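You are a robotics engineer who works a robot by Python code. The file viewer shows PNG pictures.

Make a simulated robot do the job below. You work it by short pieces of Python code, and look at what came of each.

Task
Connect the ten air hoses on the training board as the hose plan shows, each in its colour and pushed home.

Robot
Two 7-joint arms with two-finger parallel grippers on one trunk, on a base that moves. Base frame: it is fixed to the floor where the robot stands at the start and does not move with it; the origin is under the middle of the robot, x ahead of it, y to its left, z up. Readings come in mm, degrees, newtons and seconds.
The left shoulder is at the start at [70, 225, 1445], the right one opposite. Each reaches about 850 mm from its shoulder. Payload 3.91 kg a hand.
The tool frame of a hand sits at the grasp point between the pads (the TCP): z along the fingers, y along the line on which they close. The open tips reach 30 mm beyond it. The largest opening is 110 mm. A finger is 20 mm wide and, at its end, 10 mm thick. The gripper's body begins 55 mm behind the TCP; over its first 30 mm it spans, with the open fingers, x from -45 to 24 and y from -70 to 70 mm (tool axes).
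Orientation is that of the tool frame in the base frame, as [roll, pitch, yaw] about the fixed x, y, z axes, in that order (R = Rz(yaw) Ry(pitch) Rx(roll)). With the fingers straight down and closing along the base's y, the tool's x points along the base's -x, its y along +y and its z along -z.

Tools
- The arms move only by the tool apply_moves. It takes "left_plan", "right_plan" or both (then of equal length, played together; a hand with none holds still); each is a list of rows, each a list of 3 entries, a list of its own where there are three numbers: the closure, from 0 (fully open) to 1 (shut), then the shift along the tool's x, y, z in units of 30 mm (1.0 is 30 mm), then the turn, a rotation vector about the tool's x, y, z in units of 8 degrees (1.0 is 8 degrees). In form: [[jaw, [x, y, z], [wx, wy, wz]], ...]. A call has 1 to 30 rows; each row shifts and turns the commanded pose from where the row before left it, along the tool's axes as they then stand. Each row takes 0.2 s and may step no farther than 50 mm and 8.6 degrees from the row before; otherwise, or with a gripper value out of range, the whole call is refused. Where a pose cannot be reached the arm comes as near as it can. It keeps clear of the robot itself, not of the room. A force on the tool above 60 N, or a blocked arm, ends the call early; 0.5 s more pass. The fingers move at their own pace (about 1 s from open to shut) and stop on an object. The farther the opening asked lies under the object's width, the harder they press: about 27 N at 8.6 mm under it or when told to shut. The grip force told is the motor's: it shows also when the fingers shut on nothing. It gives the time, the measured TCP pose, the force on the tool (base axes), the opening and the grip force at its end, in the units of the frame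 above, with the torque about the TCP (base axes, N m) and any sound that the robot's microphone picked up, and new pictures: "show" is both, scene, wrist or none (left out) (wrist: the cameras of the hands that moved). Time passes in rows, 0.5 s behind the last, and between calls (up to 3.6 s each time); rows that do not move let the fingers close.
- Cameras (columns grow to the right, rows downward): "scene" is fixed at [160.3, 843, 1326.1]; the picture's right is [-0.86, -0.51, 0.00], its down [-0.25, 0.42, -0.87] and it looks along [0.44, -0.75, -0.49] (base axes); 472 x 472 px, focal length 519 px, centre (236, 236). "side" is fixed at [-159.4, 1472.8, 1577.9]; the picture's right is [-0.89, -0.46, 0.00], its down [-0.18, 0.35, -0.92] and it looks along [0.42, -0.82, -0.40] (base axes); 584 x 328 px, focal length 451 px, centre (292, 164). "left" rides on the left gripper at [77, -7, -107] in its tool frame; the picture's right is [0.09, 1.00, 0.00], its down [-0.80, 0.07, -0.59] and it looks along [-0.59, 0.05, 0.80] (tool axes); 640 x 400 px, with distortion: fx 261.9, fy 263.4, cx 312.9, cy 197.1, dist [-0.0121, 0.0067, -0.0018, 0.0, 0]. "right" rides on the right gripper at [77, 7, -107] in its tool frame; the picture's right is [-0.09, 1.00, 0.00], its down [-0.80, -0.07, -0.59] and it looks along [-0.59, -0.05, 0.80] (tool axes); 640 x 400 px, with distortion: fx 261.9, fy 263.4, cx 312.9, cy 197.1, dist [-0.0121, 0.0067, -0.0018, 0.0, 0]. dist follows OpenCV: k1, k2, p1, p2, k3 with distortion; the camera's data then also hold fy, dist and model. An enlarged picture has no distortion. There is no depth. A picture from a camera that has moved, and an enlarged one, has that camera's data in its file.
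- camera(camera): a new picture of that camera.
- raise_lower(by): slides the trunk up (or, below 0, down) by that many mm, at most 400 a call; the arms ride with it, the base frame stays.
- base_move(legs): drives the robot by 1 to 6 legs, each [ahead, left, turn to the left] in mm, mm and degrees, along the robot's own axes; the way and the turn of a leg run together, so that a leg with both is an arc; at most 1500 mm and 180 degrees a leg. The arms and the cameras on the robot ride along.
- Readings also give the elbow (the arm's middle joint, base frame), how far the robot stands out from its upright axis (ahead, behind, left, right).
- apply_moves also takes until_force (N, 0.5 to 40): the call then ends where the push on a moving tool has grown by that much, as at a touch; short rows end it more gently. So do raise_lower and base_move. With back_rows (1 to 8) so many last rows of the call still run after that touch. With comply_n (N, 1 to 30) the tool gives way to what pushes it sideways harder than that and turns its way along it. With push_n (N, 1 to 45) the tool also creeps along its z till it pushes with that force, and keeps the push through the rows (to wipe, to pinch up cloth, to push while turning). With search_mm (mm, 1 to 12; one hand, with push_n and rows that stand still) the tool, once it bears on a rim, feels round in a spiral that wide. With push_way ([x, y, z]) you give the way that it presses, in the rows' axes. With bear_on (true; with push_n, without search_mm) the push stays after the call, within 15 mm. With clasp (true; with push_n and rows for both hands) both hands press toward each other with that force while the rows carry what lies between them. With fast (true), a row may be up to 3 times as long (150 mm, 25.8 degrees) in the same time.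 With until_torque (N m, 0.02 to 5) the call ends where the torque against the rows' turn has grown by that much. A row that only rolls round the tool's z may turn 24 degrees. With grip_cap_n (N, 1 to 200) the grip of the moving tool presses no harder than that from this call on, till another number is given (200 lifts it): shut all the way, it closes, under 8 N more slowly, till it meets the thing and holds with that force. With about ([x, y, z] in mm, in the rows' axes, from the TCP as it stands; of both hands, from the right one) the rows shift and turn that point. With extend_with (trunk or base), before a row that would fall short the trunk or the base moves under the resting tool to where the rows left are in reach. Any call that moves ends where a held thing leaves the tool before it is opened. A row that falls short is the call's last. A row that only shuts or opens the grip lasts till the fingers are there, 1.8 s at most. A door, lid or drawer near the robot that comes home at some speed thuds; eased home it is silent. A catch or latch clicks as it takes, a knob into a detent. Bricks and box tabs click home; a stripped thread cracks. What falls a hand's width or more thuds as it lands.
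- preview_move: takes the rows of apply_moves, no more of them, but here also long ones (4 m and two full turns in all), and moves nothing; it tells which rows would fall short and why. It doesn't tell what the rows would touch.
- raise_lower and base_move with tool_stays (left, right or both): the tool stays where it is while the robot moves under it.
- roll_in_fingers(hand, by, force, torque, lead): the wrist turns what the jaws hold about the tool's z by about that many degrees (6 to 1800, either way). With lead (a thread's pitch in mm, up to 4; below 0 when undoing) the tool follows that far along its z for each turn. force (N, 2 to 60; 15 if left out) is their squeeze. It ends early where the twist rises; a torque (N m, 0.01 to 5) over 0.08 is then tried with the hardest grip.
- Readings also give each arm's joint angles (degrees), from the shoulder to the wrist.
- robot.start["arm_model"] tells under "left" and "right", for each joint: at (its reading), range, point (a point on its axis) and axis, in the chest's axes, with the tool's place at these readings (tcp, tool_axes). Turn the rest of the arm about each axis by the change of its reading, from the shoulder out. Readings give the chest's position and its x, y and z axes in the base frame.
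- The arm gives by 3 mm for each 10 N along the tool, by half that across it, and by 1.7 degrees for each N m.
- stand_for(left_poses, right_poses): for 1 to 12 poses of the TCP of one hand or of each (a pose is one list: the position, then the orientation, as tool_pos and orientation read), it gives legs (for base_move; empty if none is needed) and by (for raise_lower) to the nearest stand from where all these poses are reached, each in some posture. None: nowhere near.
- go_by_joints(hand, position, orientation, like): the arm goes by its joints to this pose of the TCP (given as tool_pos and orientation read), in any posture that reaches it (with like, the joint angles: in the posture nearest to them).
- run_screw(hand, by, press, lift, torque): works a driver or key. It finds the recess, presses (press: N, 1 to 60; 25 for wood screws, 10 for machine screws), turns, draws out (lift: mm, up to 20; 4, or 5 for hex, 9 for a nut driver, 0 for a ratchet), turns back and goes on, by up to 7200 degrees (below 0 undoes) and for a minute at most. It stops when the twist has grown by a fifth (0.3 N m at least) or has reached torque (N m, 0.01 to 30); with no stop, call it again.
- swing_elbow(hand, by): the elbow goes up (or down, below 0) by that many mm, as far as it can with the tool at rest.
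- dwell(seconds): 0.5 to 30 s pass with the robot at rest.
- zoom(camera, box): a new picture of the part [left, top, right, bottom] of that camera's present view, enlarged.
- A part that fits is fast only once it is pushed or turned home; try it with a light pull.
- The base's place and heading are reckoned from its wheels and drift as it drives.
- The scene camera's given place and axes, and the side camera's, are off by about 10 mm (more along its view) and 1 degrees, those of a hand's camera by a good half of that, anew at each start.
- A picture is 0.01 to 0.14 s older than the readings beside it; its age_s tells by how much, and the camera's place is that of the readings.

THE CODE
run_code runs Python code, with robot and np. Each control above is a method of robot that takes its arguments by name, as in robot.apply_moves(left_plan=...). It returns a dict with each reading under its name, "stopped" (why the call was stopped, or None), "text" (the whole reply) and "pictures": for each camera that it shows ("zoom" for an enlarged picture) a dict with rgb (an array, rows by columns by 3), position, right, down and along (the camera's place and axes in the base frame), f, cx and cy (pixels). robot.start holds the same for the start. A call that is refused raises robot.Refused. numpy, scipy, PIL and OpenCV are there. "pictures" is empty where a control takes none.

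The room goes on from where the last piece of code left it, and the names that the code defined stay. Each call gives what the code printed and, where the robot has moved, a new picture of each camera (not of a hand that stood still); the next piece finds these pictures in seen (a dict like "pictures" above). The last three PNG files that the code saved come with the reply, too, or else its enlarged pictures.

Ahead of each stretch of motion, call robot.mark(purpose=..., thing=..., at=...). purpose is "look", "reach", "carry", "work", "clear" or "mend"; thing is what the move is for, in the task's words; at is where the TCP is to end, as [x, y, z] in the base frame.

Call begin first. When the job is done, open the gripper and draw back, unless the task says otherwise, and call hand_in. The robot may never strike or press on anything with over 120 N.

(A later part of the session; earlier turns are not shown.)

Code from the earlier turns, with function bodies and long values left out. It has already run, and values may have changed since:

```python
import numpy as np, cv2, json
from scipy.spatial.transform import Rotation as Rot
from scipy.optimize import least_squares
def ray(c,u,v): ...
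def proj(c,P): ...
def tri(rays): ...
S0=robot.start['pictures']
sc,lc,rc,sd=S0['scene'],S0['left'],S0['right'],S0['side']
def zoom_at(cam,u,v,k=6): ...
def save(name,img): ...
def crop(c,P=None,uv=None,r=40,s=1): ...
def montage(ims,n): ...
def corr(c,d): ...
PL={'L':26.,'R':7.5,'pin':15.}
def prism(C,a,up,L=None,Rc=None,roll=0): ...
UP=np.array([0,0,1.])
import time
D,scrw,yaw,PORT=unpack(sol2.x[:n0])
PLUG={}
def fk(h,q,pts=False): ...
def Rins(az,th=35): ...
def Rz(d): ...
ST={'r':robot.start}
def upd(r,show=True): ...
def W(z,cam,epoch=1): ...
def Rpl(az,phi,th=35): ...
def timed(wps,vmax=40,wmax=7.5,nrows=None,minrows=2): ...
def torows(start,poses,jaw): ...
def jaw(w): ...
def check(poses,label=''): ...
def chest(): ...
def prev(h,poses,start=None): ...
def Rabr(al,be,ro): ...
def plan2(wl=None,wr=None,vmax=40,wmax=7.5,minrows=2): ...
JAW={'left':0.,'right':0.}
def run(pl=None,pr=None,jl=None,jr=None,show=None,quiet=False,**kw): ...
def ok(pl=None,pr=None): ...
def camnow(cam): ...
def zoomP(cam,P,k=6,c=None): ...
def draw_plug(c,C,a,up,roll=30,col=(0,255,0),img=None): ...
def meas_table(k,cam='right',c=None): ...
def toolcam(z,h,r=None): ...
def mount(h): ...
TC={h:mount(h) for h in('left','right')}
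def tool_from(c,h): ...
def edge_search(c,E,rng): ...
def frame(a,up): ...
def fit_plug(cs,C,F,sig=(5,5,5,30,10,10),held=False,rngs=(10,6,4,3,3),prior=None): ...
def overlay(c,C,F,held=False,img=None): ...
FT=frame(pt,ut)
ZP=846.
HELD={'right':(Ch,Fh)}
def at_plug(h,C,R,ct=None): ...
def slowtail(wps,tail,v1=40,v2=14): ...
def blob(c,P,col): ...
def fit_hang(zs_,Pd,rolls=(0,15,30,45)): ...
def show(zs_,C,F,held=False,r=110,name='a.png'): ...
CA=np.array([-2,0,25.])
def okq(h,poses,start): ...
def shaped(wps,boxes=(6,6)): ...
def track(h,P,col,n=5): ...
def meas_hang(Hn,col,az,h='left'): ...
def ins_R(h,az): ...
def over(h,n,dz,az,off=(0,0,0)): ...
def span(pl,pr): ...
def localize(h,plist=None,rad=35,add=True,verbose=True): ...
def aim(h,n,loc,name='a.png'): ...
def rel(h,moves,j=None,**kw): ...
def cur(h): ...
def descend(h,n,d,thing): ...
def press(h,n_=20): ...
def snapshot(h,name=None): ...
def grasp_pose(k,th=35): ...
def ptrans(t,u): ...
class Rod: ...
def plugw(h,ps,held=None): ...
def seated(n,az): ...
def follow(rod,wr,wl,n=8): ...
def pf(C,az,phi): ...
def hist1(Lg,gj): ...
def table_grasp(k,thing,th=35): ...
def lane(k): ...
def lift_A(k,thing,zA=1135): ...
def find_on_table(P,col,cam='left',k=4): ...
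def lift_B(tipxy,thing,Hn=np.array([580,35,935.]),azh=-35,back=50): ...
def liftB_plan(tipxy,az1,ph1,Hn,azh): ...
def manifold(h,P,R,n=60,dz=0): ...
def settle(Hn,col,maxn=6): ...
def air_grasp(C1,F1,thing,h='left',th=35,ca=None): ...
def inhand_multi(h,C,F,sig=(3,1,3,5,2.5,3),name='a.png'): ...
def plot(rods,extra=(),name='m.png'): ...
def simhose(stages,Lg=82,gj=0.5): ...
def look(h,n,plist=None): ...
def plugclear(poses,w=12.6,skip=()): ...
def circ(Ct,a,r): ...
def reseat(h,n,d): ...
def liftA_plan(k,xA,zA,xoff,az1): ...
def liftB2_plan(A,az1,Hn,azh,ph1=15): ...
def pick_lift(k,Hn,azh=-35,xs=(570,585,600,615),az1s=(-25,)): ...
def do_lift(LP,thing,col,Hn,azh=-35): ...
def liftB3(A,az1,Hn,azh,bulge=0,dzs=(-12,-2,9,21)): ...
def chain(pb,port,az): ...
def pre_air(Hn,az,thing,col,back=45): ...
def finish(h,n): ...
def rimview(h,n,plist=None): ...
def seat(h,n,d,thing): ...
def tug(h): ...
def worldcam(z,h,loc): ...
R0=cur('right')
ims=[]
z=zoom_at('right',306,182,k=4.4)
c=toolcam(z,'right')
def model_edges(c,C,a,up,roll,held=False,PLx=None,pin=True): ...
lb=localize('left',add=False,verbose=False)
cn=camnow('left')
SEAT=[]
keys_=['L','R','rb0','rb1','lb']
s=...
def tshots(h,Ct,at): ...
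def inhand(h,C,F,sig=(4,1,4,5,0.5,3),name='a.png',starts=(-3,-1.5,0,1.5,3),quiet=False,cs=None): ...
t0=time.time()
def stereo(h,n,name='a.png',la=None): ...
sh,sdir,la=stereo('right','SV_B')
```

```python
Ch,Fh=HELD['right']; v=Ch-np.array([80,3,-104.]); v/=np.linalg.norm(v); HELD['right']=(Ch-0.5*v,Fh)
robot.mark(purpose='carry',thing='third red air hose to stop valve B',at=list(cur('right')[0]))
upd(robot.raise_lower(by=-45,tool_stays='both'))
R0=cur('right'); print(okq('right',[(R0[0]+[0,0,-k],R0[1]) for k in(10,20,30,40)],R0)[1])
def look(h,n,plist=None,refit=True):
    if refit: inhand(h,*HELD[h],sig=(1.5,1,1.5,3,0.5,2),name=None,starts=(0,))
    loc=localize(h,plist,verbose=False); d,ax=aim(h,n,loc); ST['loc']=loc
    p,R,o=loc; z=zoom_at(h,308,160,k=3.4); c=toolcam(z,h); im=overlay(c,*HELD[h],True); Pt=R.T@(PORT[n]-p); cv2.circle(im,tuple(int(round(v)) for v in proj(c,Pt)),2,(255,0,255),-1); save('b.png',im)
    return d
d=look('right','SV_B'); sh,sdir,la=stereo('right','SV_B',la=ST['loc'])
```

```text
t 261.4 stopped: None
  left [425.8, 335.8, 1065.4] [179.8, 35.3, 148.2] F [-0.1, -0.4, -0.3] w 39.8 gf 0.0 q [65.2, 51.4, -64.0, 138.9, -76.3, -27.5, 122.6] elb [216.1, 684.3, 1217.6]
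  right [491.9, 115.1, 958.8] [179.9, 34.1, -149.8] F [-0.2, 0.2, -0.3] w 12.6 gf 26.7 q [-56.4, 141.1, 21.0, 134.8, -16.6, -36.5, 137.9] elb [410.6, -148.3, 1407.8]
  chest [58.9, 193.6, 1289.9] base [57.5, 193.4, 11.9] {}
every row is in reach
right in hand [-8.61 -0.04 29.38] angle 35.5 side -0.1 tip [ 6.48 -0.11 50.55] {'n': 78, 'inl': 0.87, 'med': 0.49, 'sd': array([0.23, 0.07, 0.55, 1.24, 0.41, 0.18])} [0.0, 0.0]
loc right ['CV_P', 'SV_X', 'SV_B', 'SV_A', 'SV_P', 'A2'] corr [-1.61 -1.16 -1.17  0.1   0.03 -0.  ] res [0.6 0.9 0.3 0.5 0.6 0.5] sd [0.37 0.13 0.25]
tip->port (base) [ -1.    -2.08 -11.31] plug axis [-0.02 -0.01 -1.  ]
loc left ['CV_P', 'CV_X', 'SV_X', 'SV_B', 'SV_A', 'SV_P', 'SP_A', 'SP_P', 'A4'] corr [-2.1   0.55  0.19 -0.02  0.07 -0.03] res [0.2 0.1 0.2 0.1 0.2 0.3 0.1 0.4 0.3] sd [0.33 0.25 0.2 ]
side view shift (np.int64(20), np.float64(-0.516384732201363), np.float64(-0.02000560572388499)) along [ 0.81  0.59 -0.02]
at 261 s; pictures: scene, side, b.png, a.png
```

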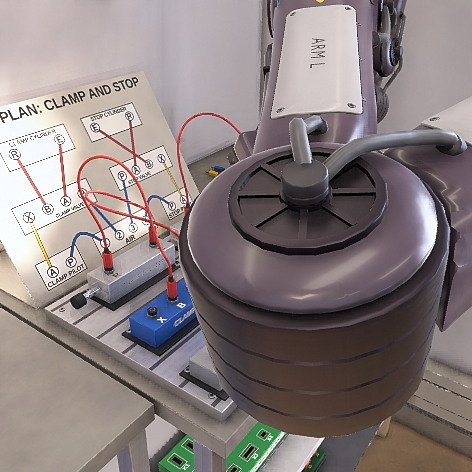

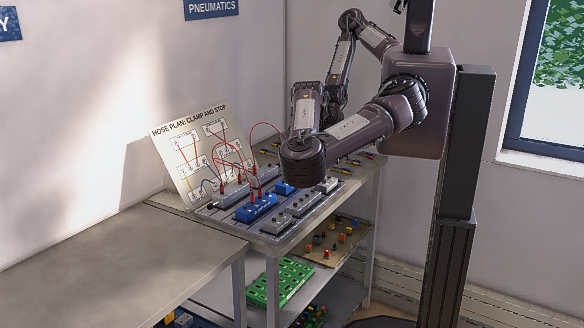

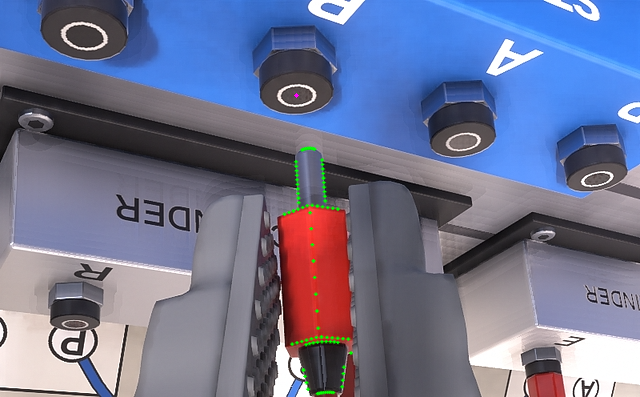

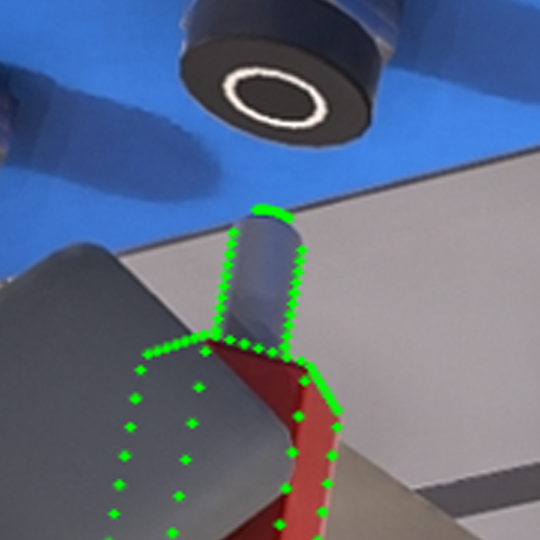

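```python
def descend(h,n,d,thing):
    p0,R=cur(h); tot=-d[2]; Ch,Fh=HELD[h]; tip=Ch+26*Fh[:,0]; ax=ST['loc'][1]@Fh[:,0]
    rv=np.cross(ax,-UP); rv=rv if np.linalg.norm(rv)>0.012 else rv*0; R2=Rot.from_rotvec(rv).as_matrix()@R
    T0=p0+R@tip; k=max(2,int(np.ceil((tot-2)/5))); zs=[-(tot-2)*(i+1)/k for i in range(k)]+[-(tot-2)-4*(i+1) for i in range(4)]
    ps=[(T0+[d[0],d[1],z]-R2@tip,R2) for z in zs]
    robot.mark(purpose='work',thing=thing,at=list(p0+d+[0,0,-14]))
    r=robot.apply_moves(**{h+'_plan':torows((p0,R),ps,JAW[h])},until_force=6); ST['r']=r
    p,Rn=cur(h); dep=(T0-(p+Rn@tip))[2]-tot; print('t',r['t'],'stop',(r['stopped'] or '')[:18],'depth ~%.1f'%dep,'F',r[h+'_force']); return dep
def press(h,n_=19): return rel(h,[[0,0,0]]*5,push_n=n_,push_way=[0,0,-1])
def tug(h):
    F0=ST['r'][h+'_force'][2]; u0=(F0+2)/2.2
    r=rel(h,[[0,0,u0/2]]*2+[[0,0,0]]); F1=r[h+'_force'][2]
    if F1>-2:
        k=np.clip((F0-F1)/u0,1.5,2.2); r=rel(h,[[0,0,(F1+3.5)/k],[0,0,0]])
    if r[h+'_force'][2]>-1.5: r=rel(h,[[0,0,1.3],[0,0,0]])
    r['_tug']=r[h+'_force'][2]<-1.2; return r
seat('right','SV_B',d-sh*sdir*[1,1,0],'third red air hose into stop valve B')
```

```text
t 262.8 stop stopped in row 5 ( depth ~1.9 F [-0.3, 0.6, -0.5]
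ON THE RIM
right in hand [-8.84 -0.09 29.66] angle 35.3 side -0.1 tip [ 6.19 -0.14 50.87] {'n': 79, 'inl': 0.84, 'med': 0.46, 'sd': array([0.26, 0.08, 0.6 , 1.23, 0.57, 0.2 ])} [0.0, 0.2, -0.2, -0.2]
loc right ['CV_P', 'SV_X', 'SV_A', 'SV_P', 'A3'] corr [-1.65 -0.65 -0.75  0.09  0.07  0.  ] res [0.1 0.8 0.3 0.7 0.3] sd [0.26 0.15 0.17]
tip->port (base) [-1.76 -0.27  1.6 ] plug axis [-0.  0. -1.]
at 263 s; pictures: scene, right, side, a.png
```

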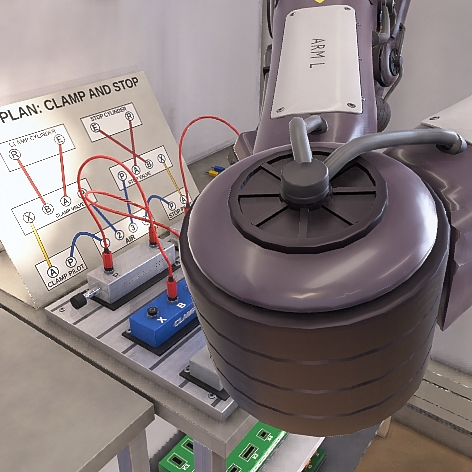

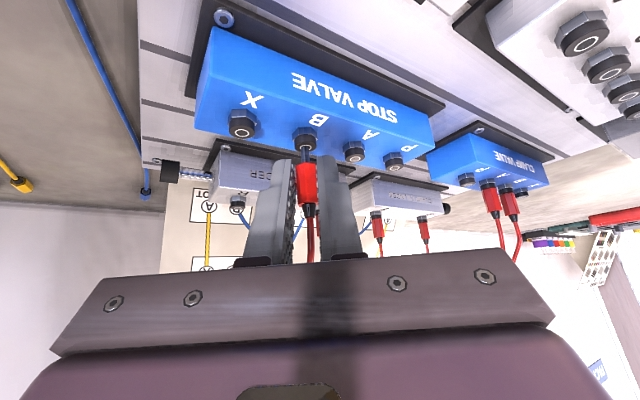

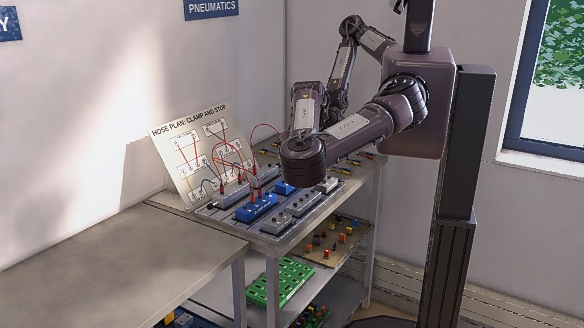

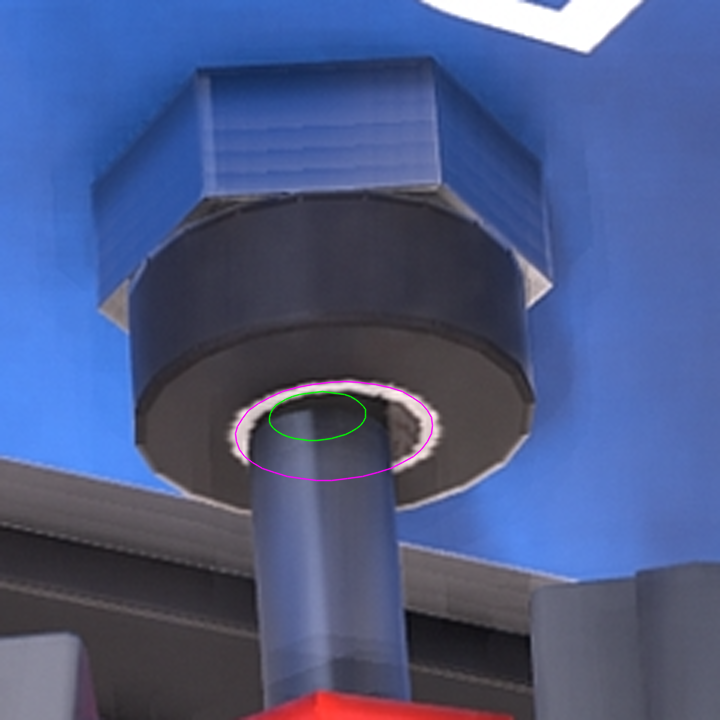

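```python
def reseat(h,n,d):
    z0=cur(h)[0][2]; rel(h,[[d[0],d[1],0.],[0,0,-2],[0,0,-4],[0,0,-4],[0,0,-4]],until_force=6); dep=z0-cur(h)[0][2]+d[2]; print('depth %.1f'%dep)
    if dep>6: return finish(h,n)
    ST['d']=rimview(h,n)
reseat('right','SV_B',np.array([-1.1,0.1,1.4]))
```

```text
t 264.5 stop: stopped in row 5 (right hand): the force on the tool changed by as much as was asked; the commanded pose now lies on the row's line, as far along as the tool got | moved [-0.31  0.1  -8.12] turn [-0.03 -0.14 -0.15] F [-0.1, 1.0, -4.1] T [0.0, 0.08, -0.04] w 12.6 {'stopped in row 5 (right hand)': "the force on the tool changed by as much as was asked; the commanded pose now lies on the row's line, as far along as the tool got"}
depth 9.5
t 265.7 stop: None | moved [-2.05  0.6  -4.56] turn [ 0.38 -0.88 -0.24] F [-2.6, -4.4, 17.4] T [0.09, -0.26, -0.04] w 12.6 {'left_mean force': [-0.12, 0.01, 0.07], 'right_mean force': [-2.04, -2.81, 10.68], 'heard': 'snap'}
t 266.4 stop: None | moved [0.69 0.61 0.74] turn [-0.45  0.96  0.01] F [0.0, 0.4, -3.6] T [0.01, -0.02, 0.0] w 12.6 {}
SEATED SV_B
at 266 s; pictures: scene, right, side, a.png
```

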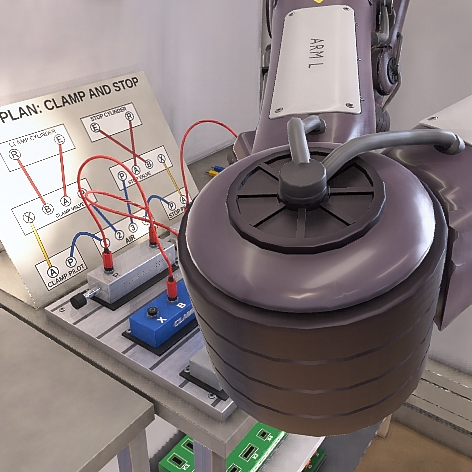

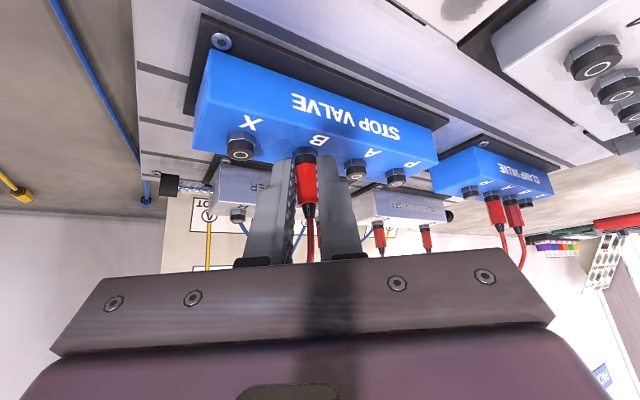

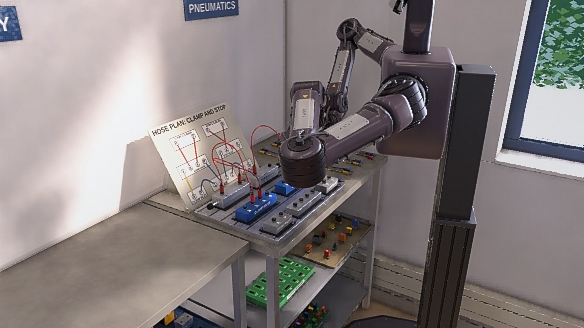

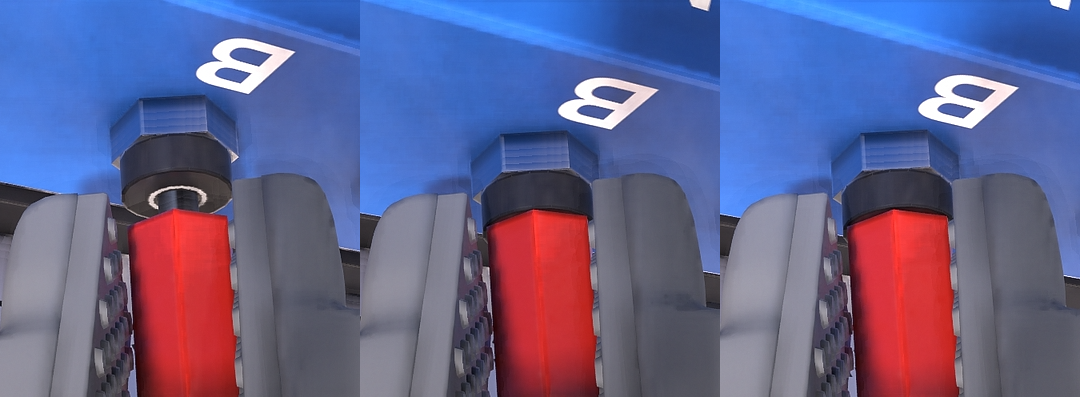

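```python
R0=cur('right'); PLUG[9,'f']=(np.array([763.5,-327,846.]),np.radians(-6.5)); Pg,Rg=grasp_pose((9,'f')); pre=(Pg+[-22,0,50],Rg)
out_=[R0,(R0[0]-R0[1][:,2]*45,R0[1])]
for name,mids in(('direct',[(np.array([560,-90,1030.]),Rpl(285,55))]),('high',[(np.array([520,-120,1080.]),Rpl(280,55)),(np.array([620,-280,1100.]),Rpl(335,15))]),('near',[(np.array([480,-120,1020.]),Rpl(270,60)),(np.array([600,-290,1000.]),Rpl(330,20))])):
    ps=timed(out_+mids+[pre],vmax=45,wmax=9); print(name,len(ps),okq('right',ps[:30],R0)[1][:220])
def jpath(h,q0,q1,n=11):
    c,Rc=chest(); out=[]
    for t in np.linspace(0,1,n):
        p,R,ps,_=fk(h,np.array(q0)*(1-t)+np.array(q1)*t,True); out.append((Rc@p+c,Rc@R)); print('  ',(Rc@p+c).round(0),'z',(Rc@R[:,2]).round(2),'elbow',(Rc@ps[3]+c).round(0))
    return out
manifold('right',*pre,n=40)
```

```text
direct 23 right hand would fall short: row 22, 23 (row 22: joint 1 at its end (1 is at the shoulder); short by 5.0 mm and 1.0 degrees; another posture of the arm reaches the last pose; with extend_with the robot looks for a place 
high 25 every row is in reach
near 23 right hand would fall short: row 23 (row 23: joint 1 at its end (1 is at the shoulder); short by 15.0 mm and 2.0 degrees; another posture of the arm reaches the last pose; with extend_with the robot looks for a place fro
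    [ 21.  15.  58.  67. -35. -42. 171.] 1 [ 301.  -83. 1030.]
    [  13.   23.   46.   67.  -36.  -34. -172.] 0 [ 271. -126. 1032.]
    [   1.   41.   24.   68.  -31.  -20. -142.] 30 [ 235. -207. 1071.]
    [ 48.   2.  88.  71.  -9. -58. 111.] 25 [ 397.    1. 1093.]
    [  -4.   55.    6.   70.  -22.  -12. -122.] 50 [ 230. -254. 1122.]
    [  -1.   68.  -14.   70.  -12.   -7. -104.] 65 [ 243. -280. 1175.]
    [ 16.  77. -46.  71.  -3.  -6. -89.] 69 [ 265. -289. 1218.]
    [ 44.  80. -82.  71.   2.  -6. -80.] 65 [ 281. -288. 1242.]
    [  80.   78. -127.   71.    8.   -6.  -71.] 20 [ 302. -282. 1266.]
    [  94.   75. -147.   71.   12.   -7.  -64.] 0 [ 317. -275. 1280.]
    [ 97.  34. 147.  67.  36. -30.  -4.] 0 [ 446. -134. 1303.]
at 266 s; pictures: scene, side
```

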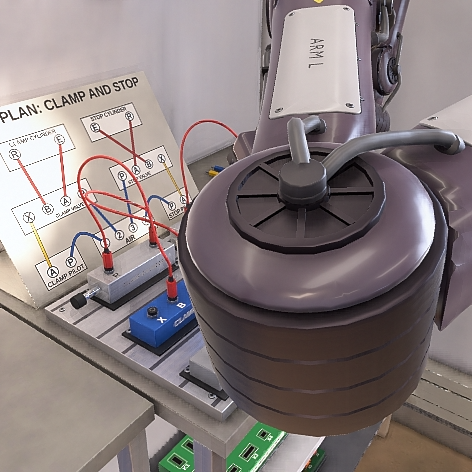

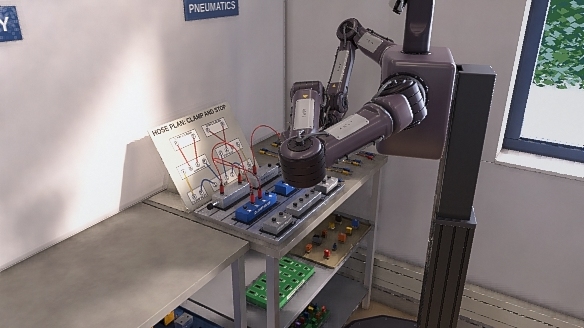

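```python
mids=[(np.array([520,-120,1080.]),Rpl(280,55)),(np.array([620,-280,1100.]),Rpl(335,15))]
pr=[R0]+timed(out_+mids+[pre],vmax=42,wmax=8); check(pr)
if len(pr)<=30 and ok(pr=pr):
    robot.mark(purpose='reach',thing='fourth red air hose',at=list(Pg))
    run(pr=pr,jr=jaw(26),show='both')
    c=camnow('right'); res={k:meas_table((k,'f'),c=c) for k in(9,)}; save('b.png',res[9][2])
    save('a.png',robot.camera(camera='left')['pictures']['left']['rgb'])
```

```text
29 rows; clearance {'table': (53, 28), 'board': (48, 0), 'blocks': (14, 0), 'plan': (208, 0), 'wallR': (45, 28), 'wallB': (125, 28)}
t 274.8 stopped: None
  left [424.1, 333.9, 1066.9] [179.6, 35.2, 148.2] F [-0.6, 0.5, 0.4] w 39.8 gf 0.2 q [64.5, 51.7, -64.3, 138.7, -75.5, -28.1, 121.7] elb [212.1, 683.8, 1217.4]
  right [724.5, -324.5, 918.6] [-179.8, -55.2, -6.6] F [0.3, -0.1, 0.0] w 25.6 gf 0.0 q [-0.6, 70.3, -18.0, 71.2, -10.2, -7.1, -100.7] elb [245.8, -285.6, 1187.4]
  chest [60.2, 192.2, 1294.2] base [57.5, 193.4, 11.9] {"right joints allow a turn about the tool's z of": [360.0, -80.0]}
(9, 'f') was [ 763.5 -327.   846. ] -6.5 now [ 755.99 -325.11  845.3 ] 0.0 rms 0.96
at 275 s; pictures: scene, right, side, b.png, a.png
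```

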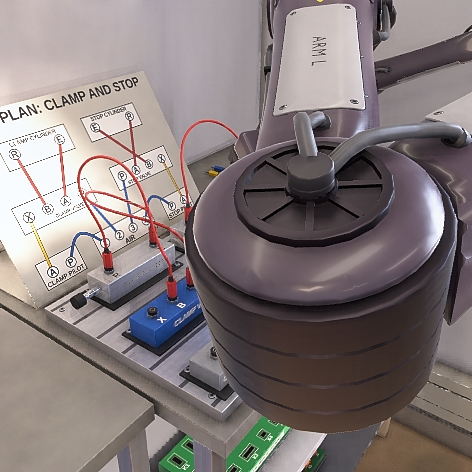

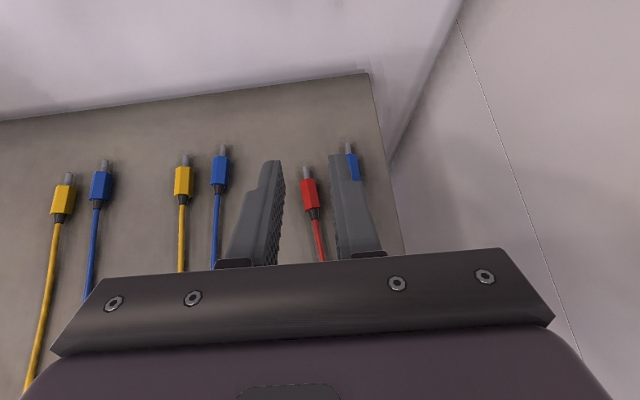

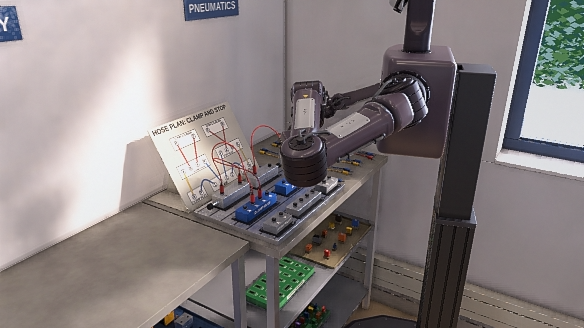

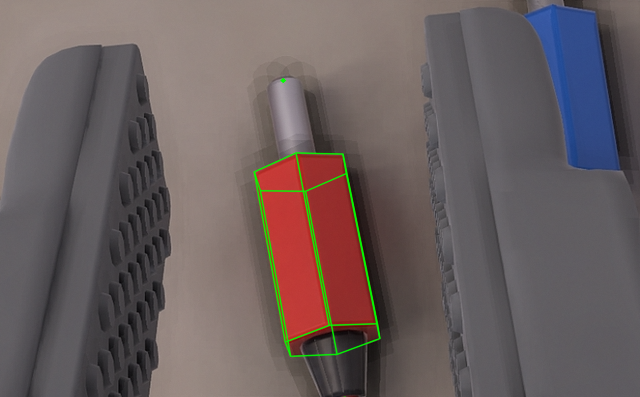

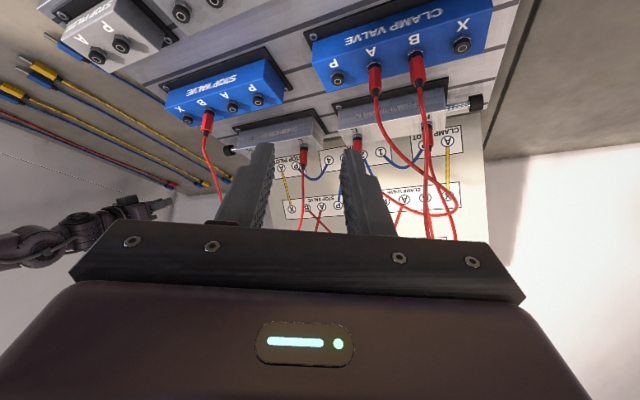

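```python
def table_fit(k):
    C,ya=PLUG[k]; sg=1 if k[1]=='f' else -1
    c=camnow('right'); C2,ya2,_=meas_table(k,c=c); a=np.array([np.cos(ya2),np.sin(ya2),0])*sg; F=frame(a,UP); z=zoomP('right',C2+a*2,k=5.5,c=c); out=[]
    for dz in(-2,0,2):
        o=z['position']; Cs=o+(C2-o)*(o[2]-ZP-dz)/(o[2]-C2[2])
        Cf,Ff,info=fit_plug([z],Cs,F,sig=(5,5,2.0,5,0.4,4),prior=(np.r_[C2[:2],ZP],F),rngs=(6,4,3,3)); out.append((info['inl']*info['n']-10*info['med'],Cf,Ff,info))
    out.sort(key=lambda t:-t[0]); _,Cf,Ff,info=out[0]; print('edge fit',Cf,Ff[:,0],info,[o[1][2].round(1) for o in out]); save('b.png',overlay(z,Cf,Ff))
    PLUG[k]=(Cf,np.arctan2(Ff[1,0]*sg,Ff[0,0]*sg)); return Cf,Ff
def table_grasp(k,thing,th=35):
    Cf,Ff=table_fit(k); st=cur('right'); pc,_=tool_from(robot.camera(camera='right')['pictures']['right'],'right')
    Pg,Rg=grasp_pose(k,th); zrel=Cf[2]+(st[0]-pc)[2]; zt=0.65*zrel+0.35*ZP; print('height',zrel,zt)
    Pg=Pg+np.r_[(st[0]-pc)[:2],zt-ZP-0.5]
    pr=timed([st,(Pg+(st[0]-Pg)*[0.15,0.15,0.42],Rg),(Pg,Rg)],vmax=17); pr=pr+[pr[-1]]; check(pr)
    if not ok(pr=pr): return
    robot.mark(purpose='reach',thing=thing,at=list(Pg))
    run(pr=pr,jr=[jaw(24)]*(len(pr)-1)+[1.0])
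    p,R=cur('right'); a=R.T@(Ff[:,0]*[1,1,0]); a[1]=0; a/=np.linalg.norm(a); u=np.array([a[2],0,-a[0]])
    Ch,Fh=inhand('right',np.array([-10,0,30.])-1.0*a+4.5*u,frame(a,u),starts=(-1.5,1.5)); print('world',p+R@Ch,'corner h %.1f a %.1f'%((np.array([-10,0,30.])-Ch)@u,(np.array([-10,0,30.])-Ch)@a))
PLUG[9,'f']=res[9][:2]
table_grasp((9,'f'),'fourth red air hose, first plug')
```

```text
(9, 'f') was [ 755.99 -325.11  845.3 ] 0.0 now [ 756.01 -325.12  845.3 ] 0.0 rms 0.93
edge fit [ 756.29 -325.08  844.36] [ 1. -0. -0.] {'n': 110, 'inl': 0.78, 'med': 0.44, 'sd': array([0.24, 0.06, 0.68, 0.78, 0.37, 0.19])} [np.float64(844.4), np.float64(844.4), np.float64(844.4)]
height 843.9701777973731 844.6806155682925
 7 rows; clearance {'table': (1, 6), 'board': (281, 0), 'blocks': (330, 0), 'plan': (302, 4), 'wallR': (36, 3), 'wallB': (110, 6)}
t 277.1 stopped: None
  left [424.3, 334.2, 1066.7] [179.6, 35.2, 148.3] F [-0.2, 0.8, -0.5] w 39.8 gf 0.0 q [64.5, 51.7, -64.3, 138.6, -75.6, -28.1, 121.7] elb [212.1, 683.8, 1217.4]
  right [738.6, -325.8, 865.4] [179.9, -55.1, 0.5] F [0.0, 1.1, 0.5] w 12.4 gf 27.2 q [12.6, 60.9, -26.1, 53.7, -12.3, 5.4, -114.1] elb [272.6, -256.4, 1150.3]
  chest [60.2, 192.6, 1294.2] base [57.5, 193.4, 12.0] {"right joints allow a turn about the tool's z of": [360.0, -90.0]}
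right in hand [-8.2  -0.08 26.59] angle 34.8 side -0.1 tip [ 6.62 -0.14 47.95] {'n': 77, 'inl': 0.79, 'med': 0.24, 'sd': array([0.22, 0.06, 0.54, 0.9 , 0.42, 0.18])} [-0.0, -0.0, -3.0, -3.0]
world [ 756.53 -326.24  843.67] corner h -3.4 a 1.8
at 277 s; pictures: scene, right, side, b.png, a.png
```

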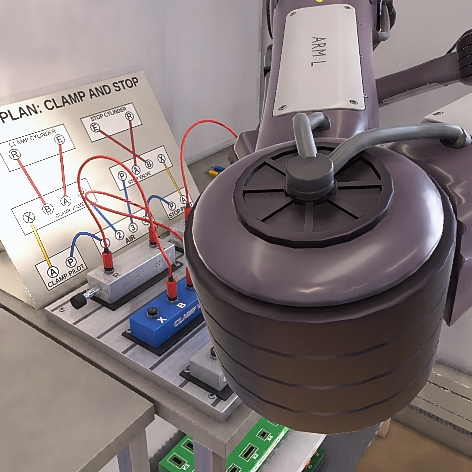

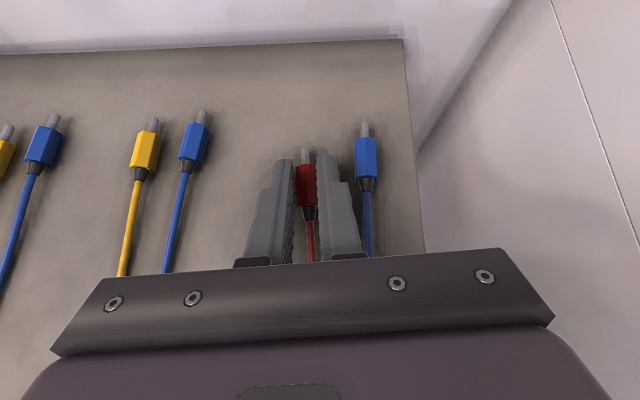

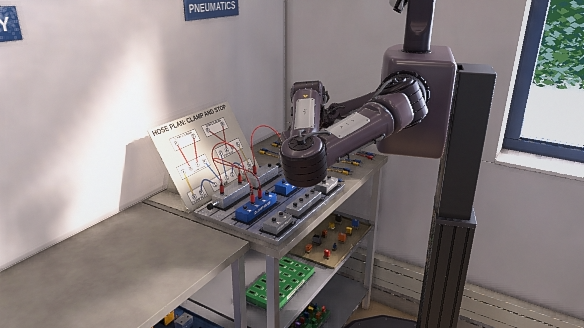

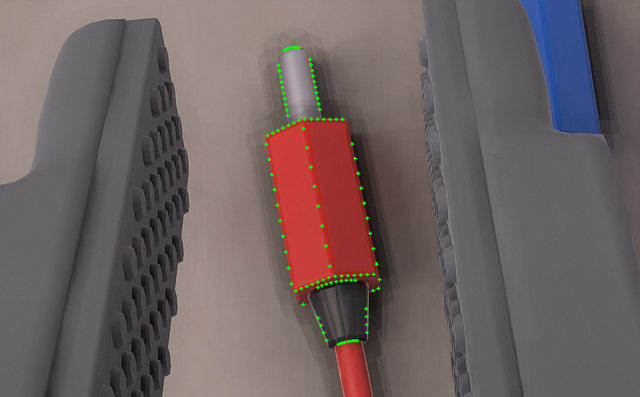

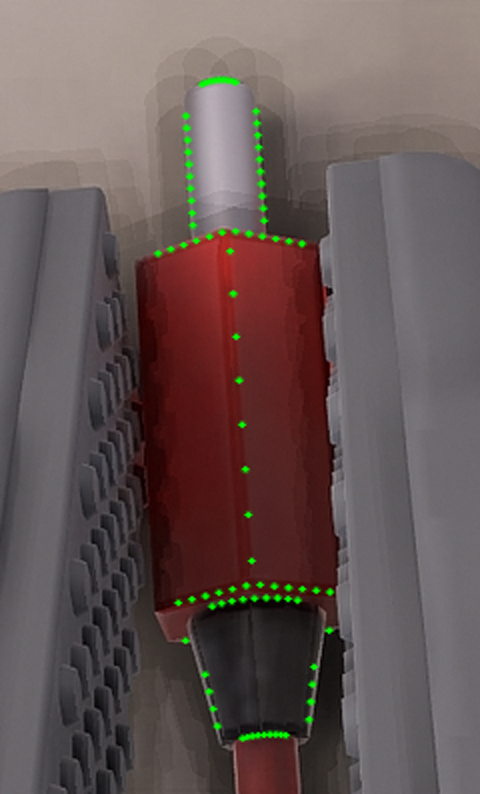

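```python
print('R3 top',tri([ray(W(sc,'scene'),205,115),ray(W(sd,'side'),265,123)]))
def hoff(az): return Rz(az)@[65,0,0]+[0,0,359]
def liftT(k,Hn,azh,xA=812,zA=1155,xoff=590,az1=-15,up=None):
    ln=lane(k); st=cur('right'); C=st[0]+st[1]@HELD['right'][0]; az0=np.degrees(PLUG[k,'f'][1]); up=up if up is not None else ST['r']['trunk travel left (down, up)'][1]
    a1=timed([st,at_plug('right',np.r_[C[:2]+[1,0],880],st[1]),at_plug('right',ln(xA,zA-up),Rpl(az0,3))],vmax=36)
    top=(a1[-1][0]+[0,0,up],a1[-1][1]); A=ln(xoff,866); E=A+hoff(az1)-[0,0,22]
    a2=timed([top,at_plug('right',(ln(xA,zA)+E)/2+[0,0,-4],Rpl((az0+az1)/2,10)),at_plug('right',E,Rpl(az1,15))],vmax=32)
    dist=np.linalg.norm((Hn-A)[:2]); v=np.convolve(np.ones(6),np.ones(6 if dist<240 else 12)); u=np.cumsum(v)/v.sum()
    b=[at_plug('right',A+hoff(az1)+[0,0,z],Rpl(az1,15)) for z in(-12,-1,12,28)]
    w=np.convolve(np.ones(len(u)-5),np.ones(3)); w=np.r_[np.cumsum(w)/w.sum(),1,1,1]
    for kk,ww in zip(u,w):
        az=az1+(azh-az1)*kk; b.append(at_plug('right',np.r_[(A+(Hn-A)*kk)[:2],894+(Hn[2]-894)*(0.7*ww+0.3*min(1,ww*3))]+hoff(az),Rpl(az,15)))
    return a1,up,a2+b
HT=np.array([575,30,1045.]); AZH=-32
LT=liftT(9,HT,AZH); a1,up,b=LT; print(len(a1),up,len(b)); check(a1); check(b)
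R0=cur('right'); down=lambda ps:[(p-[0,0,up],R) for p,R in ps]
tail=timed([b[-1],at_plug('right',[600,10,1290],Rpl(295,50)),over('right','SC_R',150,255),over('right','SC_R',-25,255)],vmax=90,wmax=25)
seq=a1[1::2]+[a1[-1]]+down(b[1::2]+[b[-1]]+tail); print(len(seq),okq('right',seq[:30],R0)[1])
L0=cur('left'); R=Rins(180+AZH); hl=Rz(180+AZH)@[1,0,0]
print(okq('left',down([(HT+hl*120+[0,0,60]-R@CA,R),(HT+hl*45-R@CA,R),(HT-R@CA,R),(np.array([470,110,1030.]),Rins(160)),(PORT['SV_A']+[-15,0,55],Rins(170)),(PORT['SV_A']+[-15,0,20],Rins(170))]),L0)[1])
```

```text
R3 top (array([ 555.33,  262.84, 1123.12]), [2.1, 2.1])
7 154.0 29
 7 rows; clearance {'table': (14, 0), 'board': (285, 0), 'blocks': (341, 0), 'plan': (304, 0), 'wallR': (35, 0), 'wallB': (52, 6)}
 29 rows; clearance {'table': (315, 0), 'board': (434, 0), 'blocks': (452, 0), 'plan': (337, 0), 'wallR': (38, 0), 'wallB': (62, 0)}
28 right hand would fall short: row 26, 27, 28 (row 26: joint 1, 2 at its end (1 is at the shoulder); short by 61.0 mm and 0.0 degrees; another posture of the arm reaches the last pose; with extend_with the robot looks for a place from which the rows are in reach)
every row is in reach
at 277 s; pictures: scene, side
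```

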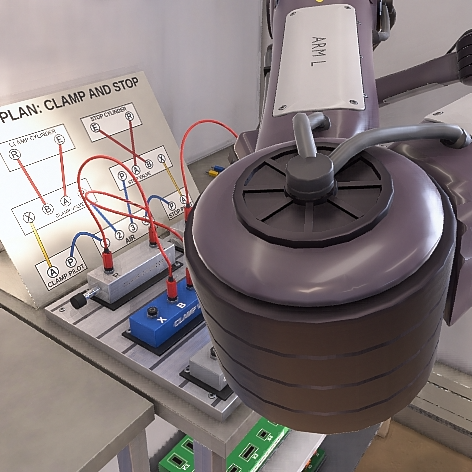

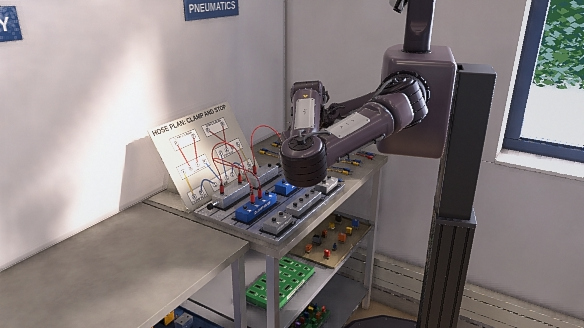

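```python
robot.mark(purpose='carry',thing='fourth red air hose',at=list(b[-1][0]))
a1,up,b=liftT(9,HT,AZH)
run(pr=a1)
upd(robot.swing_elbow(hand='right',by=110))
R0=cur('right'); down=lambda ps:[(p-[0,0,up],R) for p,R in ps]
seq=down(b[:8]+b[9::2]+[b[-1]]+tail); print(len(seq),okq('right',seq[:30],R0)[1])
```

```text
t 279.0 stopped: None
  left [424.2, 333.8, 1066.9] [179.6, 35.2, 148.2] F [-0.4, 0.1, -0.2] w 39.8 gf 0.1 q [65.0, 51.6, -64.1, 138.9, -76.1, -27.6, 122.3] elb [214.6, 684.6, 1215.1]
  right [793.9, -332.2, 1022.2] [179.8, -52.1, -0.1] F [0.1, 0.3, 0.0] w 12.4 gf 26.8 q [31.9, 68.7, -24.4, 58.1, -36.6, -4.7, -112.1] elb [302.8, -267.3, 1204.5]
  chest [59.7, 191.2, 1290.8] base [57.5, 193.4, 11.9] {"right joints allow a turn about the tool's z of": [360.0, -70.0]}
t 282.0 stopped: None
  left [424.3, 334.0, 1066.7] [179.7, 35.2, 148.3] F [0.7, -0.5, -1.1] w 39.8 gf 0.1 q [65.0, 51.6, -64.0, 138.9, -76.1, -27.5, 122.4] elb [213.1, 684.5, 1211.8]
  right [794.4, -330.0, 1021.9] [179.8, -51.9, -0.2] F [-0.6, -0.7, -0.5] w 12.4 gf 27.0 q [107.3, 73.1, -140.2, 62.4, -8.7, 8.6, -72.2] elb [322.1, -272.0, 1307.7]
  chest [60.5, 192.1, 1290.2] base [57.5, 193.4, 11.9] {}
28 right hand would fall short: row 26, 27, 28 (row 26: joint 1, 2 at its end (1 is at the shoulder); short by 59.0 mm and 0.0 degrees; another posture of the arm reaches the last pose; with extend_with the robot looks for a place from which the rows are in reach)
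at 282 s; pictures: scene, right, side
```

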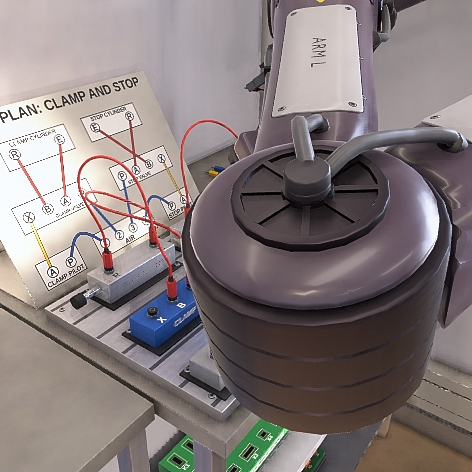

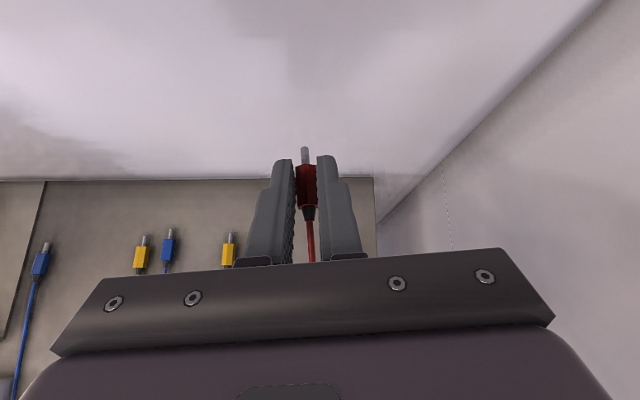

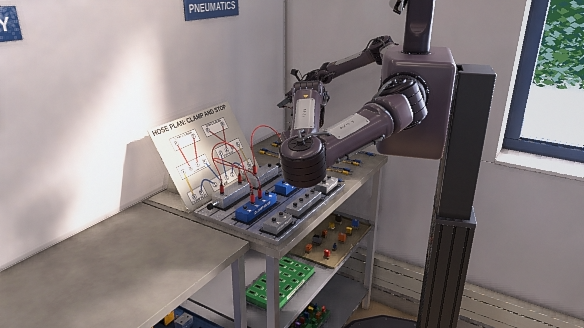

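```python
def hoff(az,ph=15):
    ps=np.radians(90+ph)/2; return Rz(az)@[20*np.cos(np.radians(ph))+57.6*np.sin(ps),0,0]+[0,0,385-20*np.sin(np.radians(ph))-53.2*(1-np.cos(ps))]
def liftC(top,A,Hn,azh,az1,ph1,phh=15,az0=0):
    Ct=top[0]+top[1]@HELD['right'][0]; E=A+hoff(az1,ph1)-[0,0,22]
    a2=timed([top,at_plug('right',(Ct+E)/2+[0,0,-4],Rpl((az0+az1)/2,(3+ph1)/2)),at_plug('right',E,Rpl(az1,ph1))],vmax=34,wmax=8)
    dist=np.linalg.norm((Hn-A)[:2]); v=np.convolve(np.ones(6),np.ones(6 if dist<240 else 12)); u=np.cumsum(v)/v.sum()
    b=[at_plug('right',A+hoff(az1,ph1)+[0,0,z],Rpl(az1,ph1)) for z in(-12,-1,12,28)]
    w=np.convolve(np.ones(len(u)-5),np.ones(3)); w=np.r_[np.cumsum(w)/w.sum(),1,1,1]
    for kk,ww in zip(u,w):
        az=az1+(azh-az1)*kk; ph=ph1+(phh-ph1)*kk; b.append(at_plug('right',np.r_[(A+(Hn-A)*kk)[:2],894+(Hn[2]-894)*(0.7*ww+0.3*min(1,ww*3))]+hoff(az,ph),Rpl(az,ph)))
    return a2,b
top=(R0[0]+[0,0,up],R0[1]); ln=lane(9)
for xoff in(590,615):
  for az1,ph1 in((0,15),(0,30),(0,45),(-15,35),(-15,50),(10,35)):
    a2,b=liftC(top,ln(xoff,866),HT,AZH,az1,ph1); seq=down(a2[1::2]+[a2[-1]]+b[1::2]+[b[-1]]+tail); print(xoff,az1,ph1,len(a2),len(b),len(seq),okq('right',seq[:30],R0)[1][:150])
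```

```text
590 0 15 7 21 24 right hand would fall short: row 22, 23, 24 (row 22: joint 1, 2 at its end (1 is at the shoulder); short by 59.0 mm and 0.0 degrees; another posture o
590 0 30 7 21 24 every row is in reach
590 0 45 8 21 25 every row is in reach
590 -15 35 7 21 24 every row is in reach
590 -15 50 9 21 25 right hand would fall short: row 10, 11 (row 10: joint 3, 5 at its end (1 is at the shoulder); short by 21.0 mm and 2.0 degrees; another posture of th
590 10 35 7 21 24 every row is in reach
615 0 15 7 21 24 every row is in reach
615 0 30 6 21 24 every row is in reach
615 0 45 8 21 25 every row is in reach
615 -15 35 7 21 24 every row is in reach
615 -15 50 9 21 25 every row is in reach
615 10 35 7 21 24 every row is in reach
at 282 s; pictures: scene, side
```

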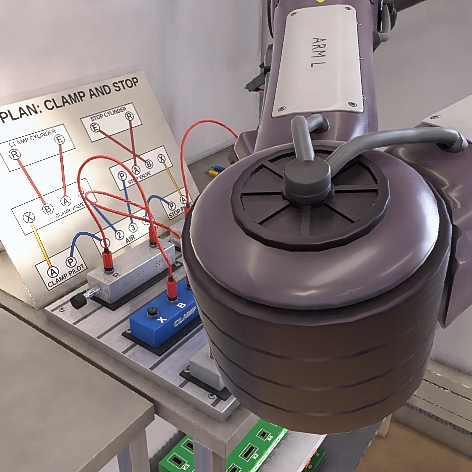

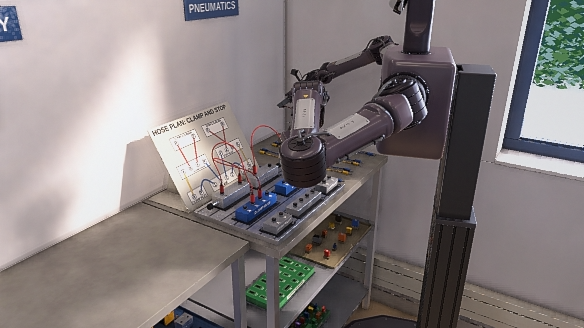

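```python
upd(robot.raise_lower(by=float(min(up,ST['r']['trunk travel left (down, up)'][1]))))
save('b.png',zoomP('left',ln(590,848),k=4)['rgb']); save('c.png',robot.zoom(camera='side',box=[280,120,400,190])['pictures']['zoom']['rgb'])
```

```text
t 284.4 stopped: None
  left [425.5, 335.4, 1218.9] [179.7, 35.2, 148.3] F [0.1, 0.1, -0.2] w 39.8 gf 0.0 q [65.5, 51.5, -64.0, 139.1, -76.5, -27.2, 123.0] elb [214.8, 683.6, 1364.2]
  right [794.9, -331.9, 1174.2] [179.8, -51.9, -0.2] F [0.4, 0.0, -0.8] w 12.4 gf 27.0 q [108.3, 72.9, -141.6, 62.4, -8.5, 8.8, -71.7] elb [326.2, -267.3, 1459.3]
  chest [60.7, 192.0, 1441.1] base [57.5, 193.4, 11.9] {}
at 284 s; pictures: scene, right, left, side, b.png, c.png
```

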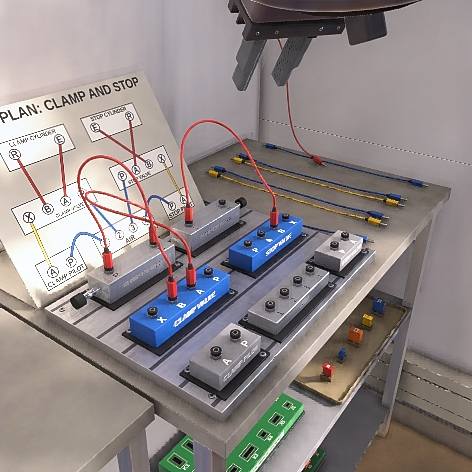

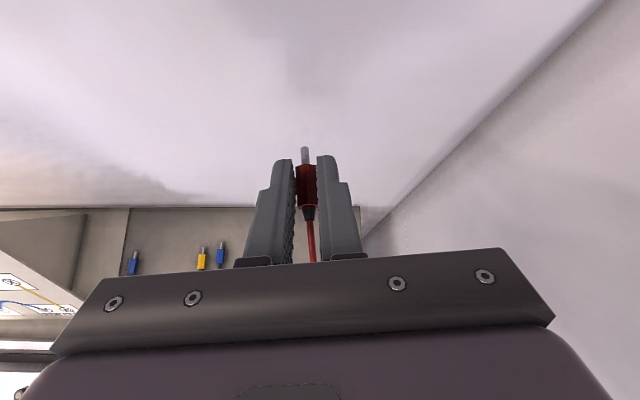

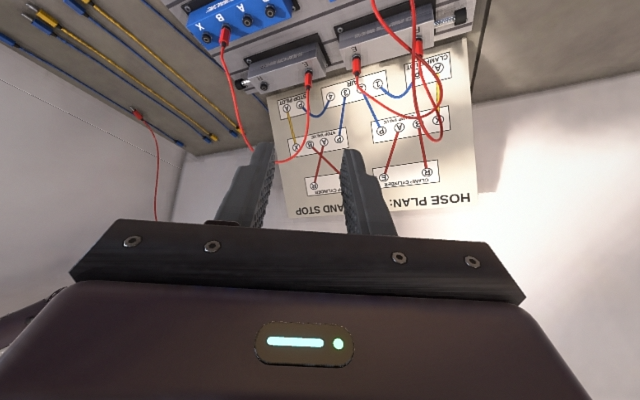

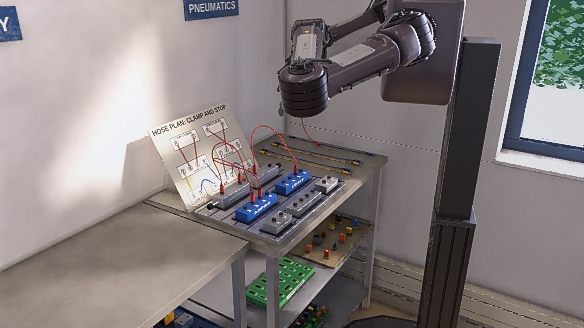

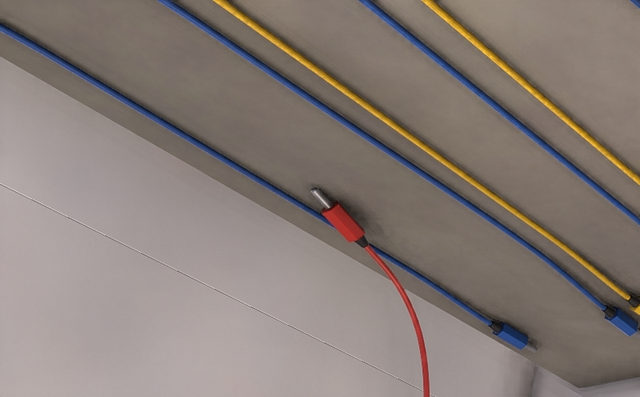

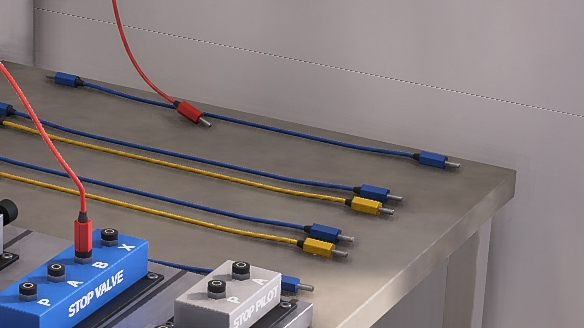

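```python
Pn=find_on_table(ln(605,850),'red',k=5)
print('R3 top',tri([ray(W(sc,'scene'),205,121),ray(camnow('left'),281,162)]))
def cross(Pn,Hn,azh,thing,col,az1=0,ph1=38,via=None,tailport=None,az0=0):
    R0=cur('right'); L0=cur('left'); A=np.array([Pn[0]-12,Pn[1],866.]); az=180+azh; Rl=Rins(az); hl=Rz(az)@[1,0,0]
    a2,b=liftC(R0,A,Hn,azh,az1,ph1,az0=az0); pr=a2+b
    pl=timed([L0]+(via or [(Hn+hl*120+[0,0,55]-Rl@CA,Rl)])+[(Hn+hl*52+[0,0,4]-Rl@CA,Rl)],vmax=30); pl=[L0]*(len(pr)-len(pl))+pl
    check(pr,'R'); check(pl,'L')
    if tailport:
        tl=timed([b[-1],at_plug('right',[600,10,1290],Rpl(295,50)),over('right',tailport[0],150,tailport[1]),over('right',tailport[0],-25,tailport[1])],vmax=90,wmax=25)
        t=okq('right',(pr[1::2]+[pr[-1]]+tl)[:30],R0)[1]; print('chain:',t[:170])
        if 'fall short' in t and 'other arm' not in t: return
    if len(pr)>30 or not ok(pl,pr): return
    robot.mark(purpose='carry',thing=thing,at=list(pr[-1][0])); run(pl,pr,jl=jaw(40),show='both')
    settle(Hn,col); zl,C1,F1=meas_hang(Hn,col,az); show([zl],C1,F1,r=170,name='b.png'); return C1,F1
HG=cross(Pn,HT,AZH,'fourth red air hose','red',tailport=('SC_R',255))
```

```text
plug at [ 613.03 -323.    848.  ]
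R3 top (array([ 621.01,  169.21, 1078.52]), [1.6, 1.6])
R 28 rows; clearance {'table': (310, 0), 'board': (434, 0), 'blocks': (452, 0), 'plan': (338, 0), 'wallR': (35, 1), 'wallB': (63, 0)}
L 28 rows; clearance {'table': (199, 27), 'board': (183, 27), 'blocks': (150, 27), 'plan': (252, 27), 'wallR': (422, 27), 'wallB': (362, 27)}
chain: every row is in reach
t 290.9 stopped: None
  left [516.4, 65.4, 1069.9] [179.6, 35.0, 147.6] F [-0.5, -0.1, -0.7] w 39.8 gf 0.1 q [70.2, -5.0, -99.5, 83.3, -47.5, -40.4, 117.6] elb [357.4, 442.3, 1342.3]
  right [618.9, 1.3, 1431.2] [179.8, -39.9, -31.6] F [-1.3, 0.4, -0.6] w 12.4 gf 26.8 q [156.6, 34.6, -135.6, 111.8, -83.0, 7.9, 11.0] elb [315.4, -147.1, 1672.1]
  chest [63.5, 191.4, 1445.5] base [57.5, 193.4, 11.9] {"left joints allow a turn about the tool's z of": [100.0, -140.0], "right joints allow a turn about the tool's z of": [160.0, -180.0]}
track (mm) [[-17.7, 15.2], [19.0, -16.9], [-13.6, 12.0], [12.3, -10.3]]
track (mm) [[-0.0, 0.0], [0.0, -0.0], [-0.0, 0.0], [0.0, -0.0]]
hang [ 578.54   25.67 1049.04] [ 0.01  0.01 -1.  ] edge az 151.9 {'n': 111, 'inl': 0.92, 'med': 0.23, 'sd': array([0.31, 0.07, 0.81, 0.71, 0.58, 0.17])}
at 325 s; pictures: scene, right, left, side, a.png, b.png
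```

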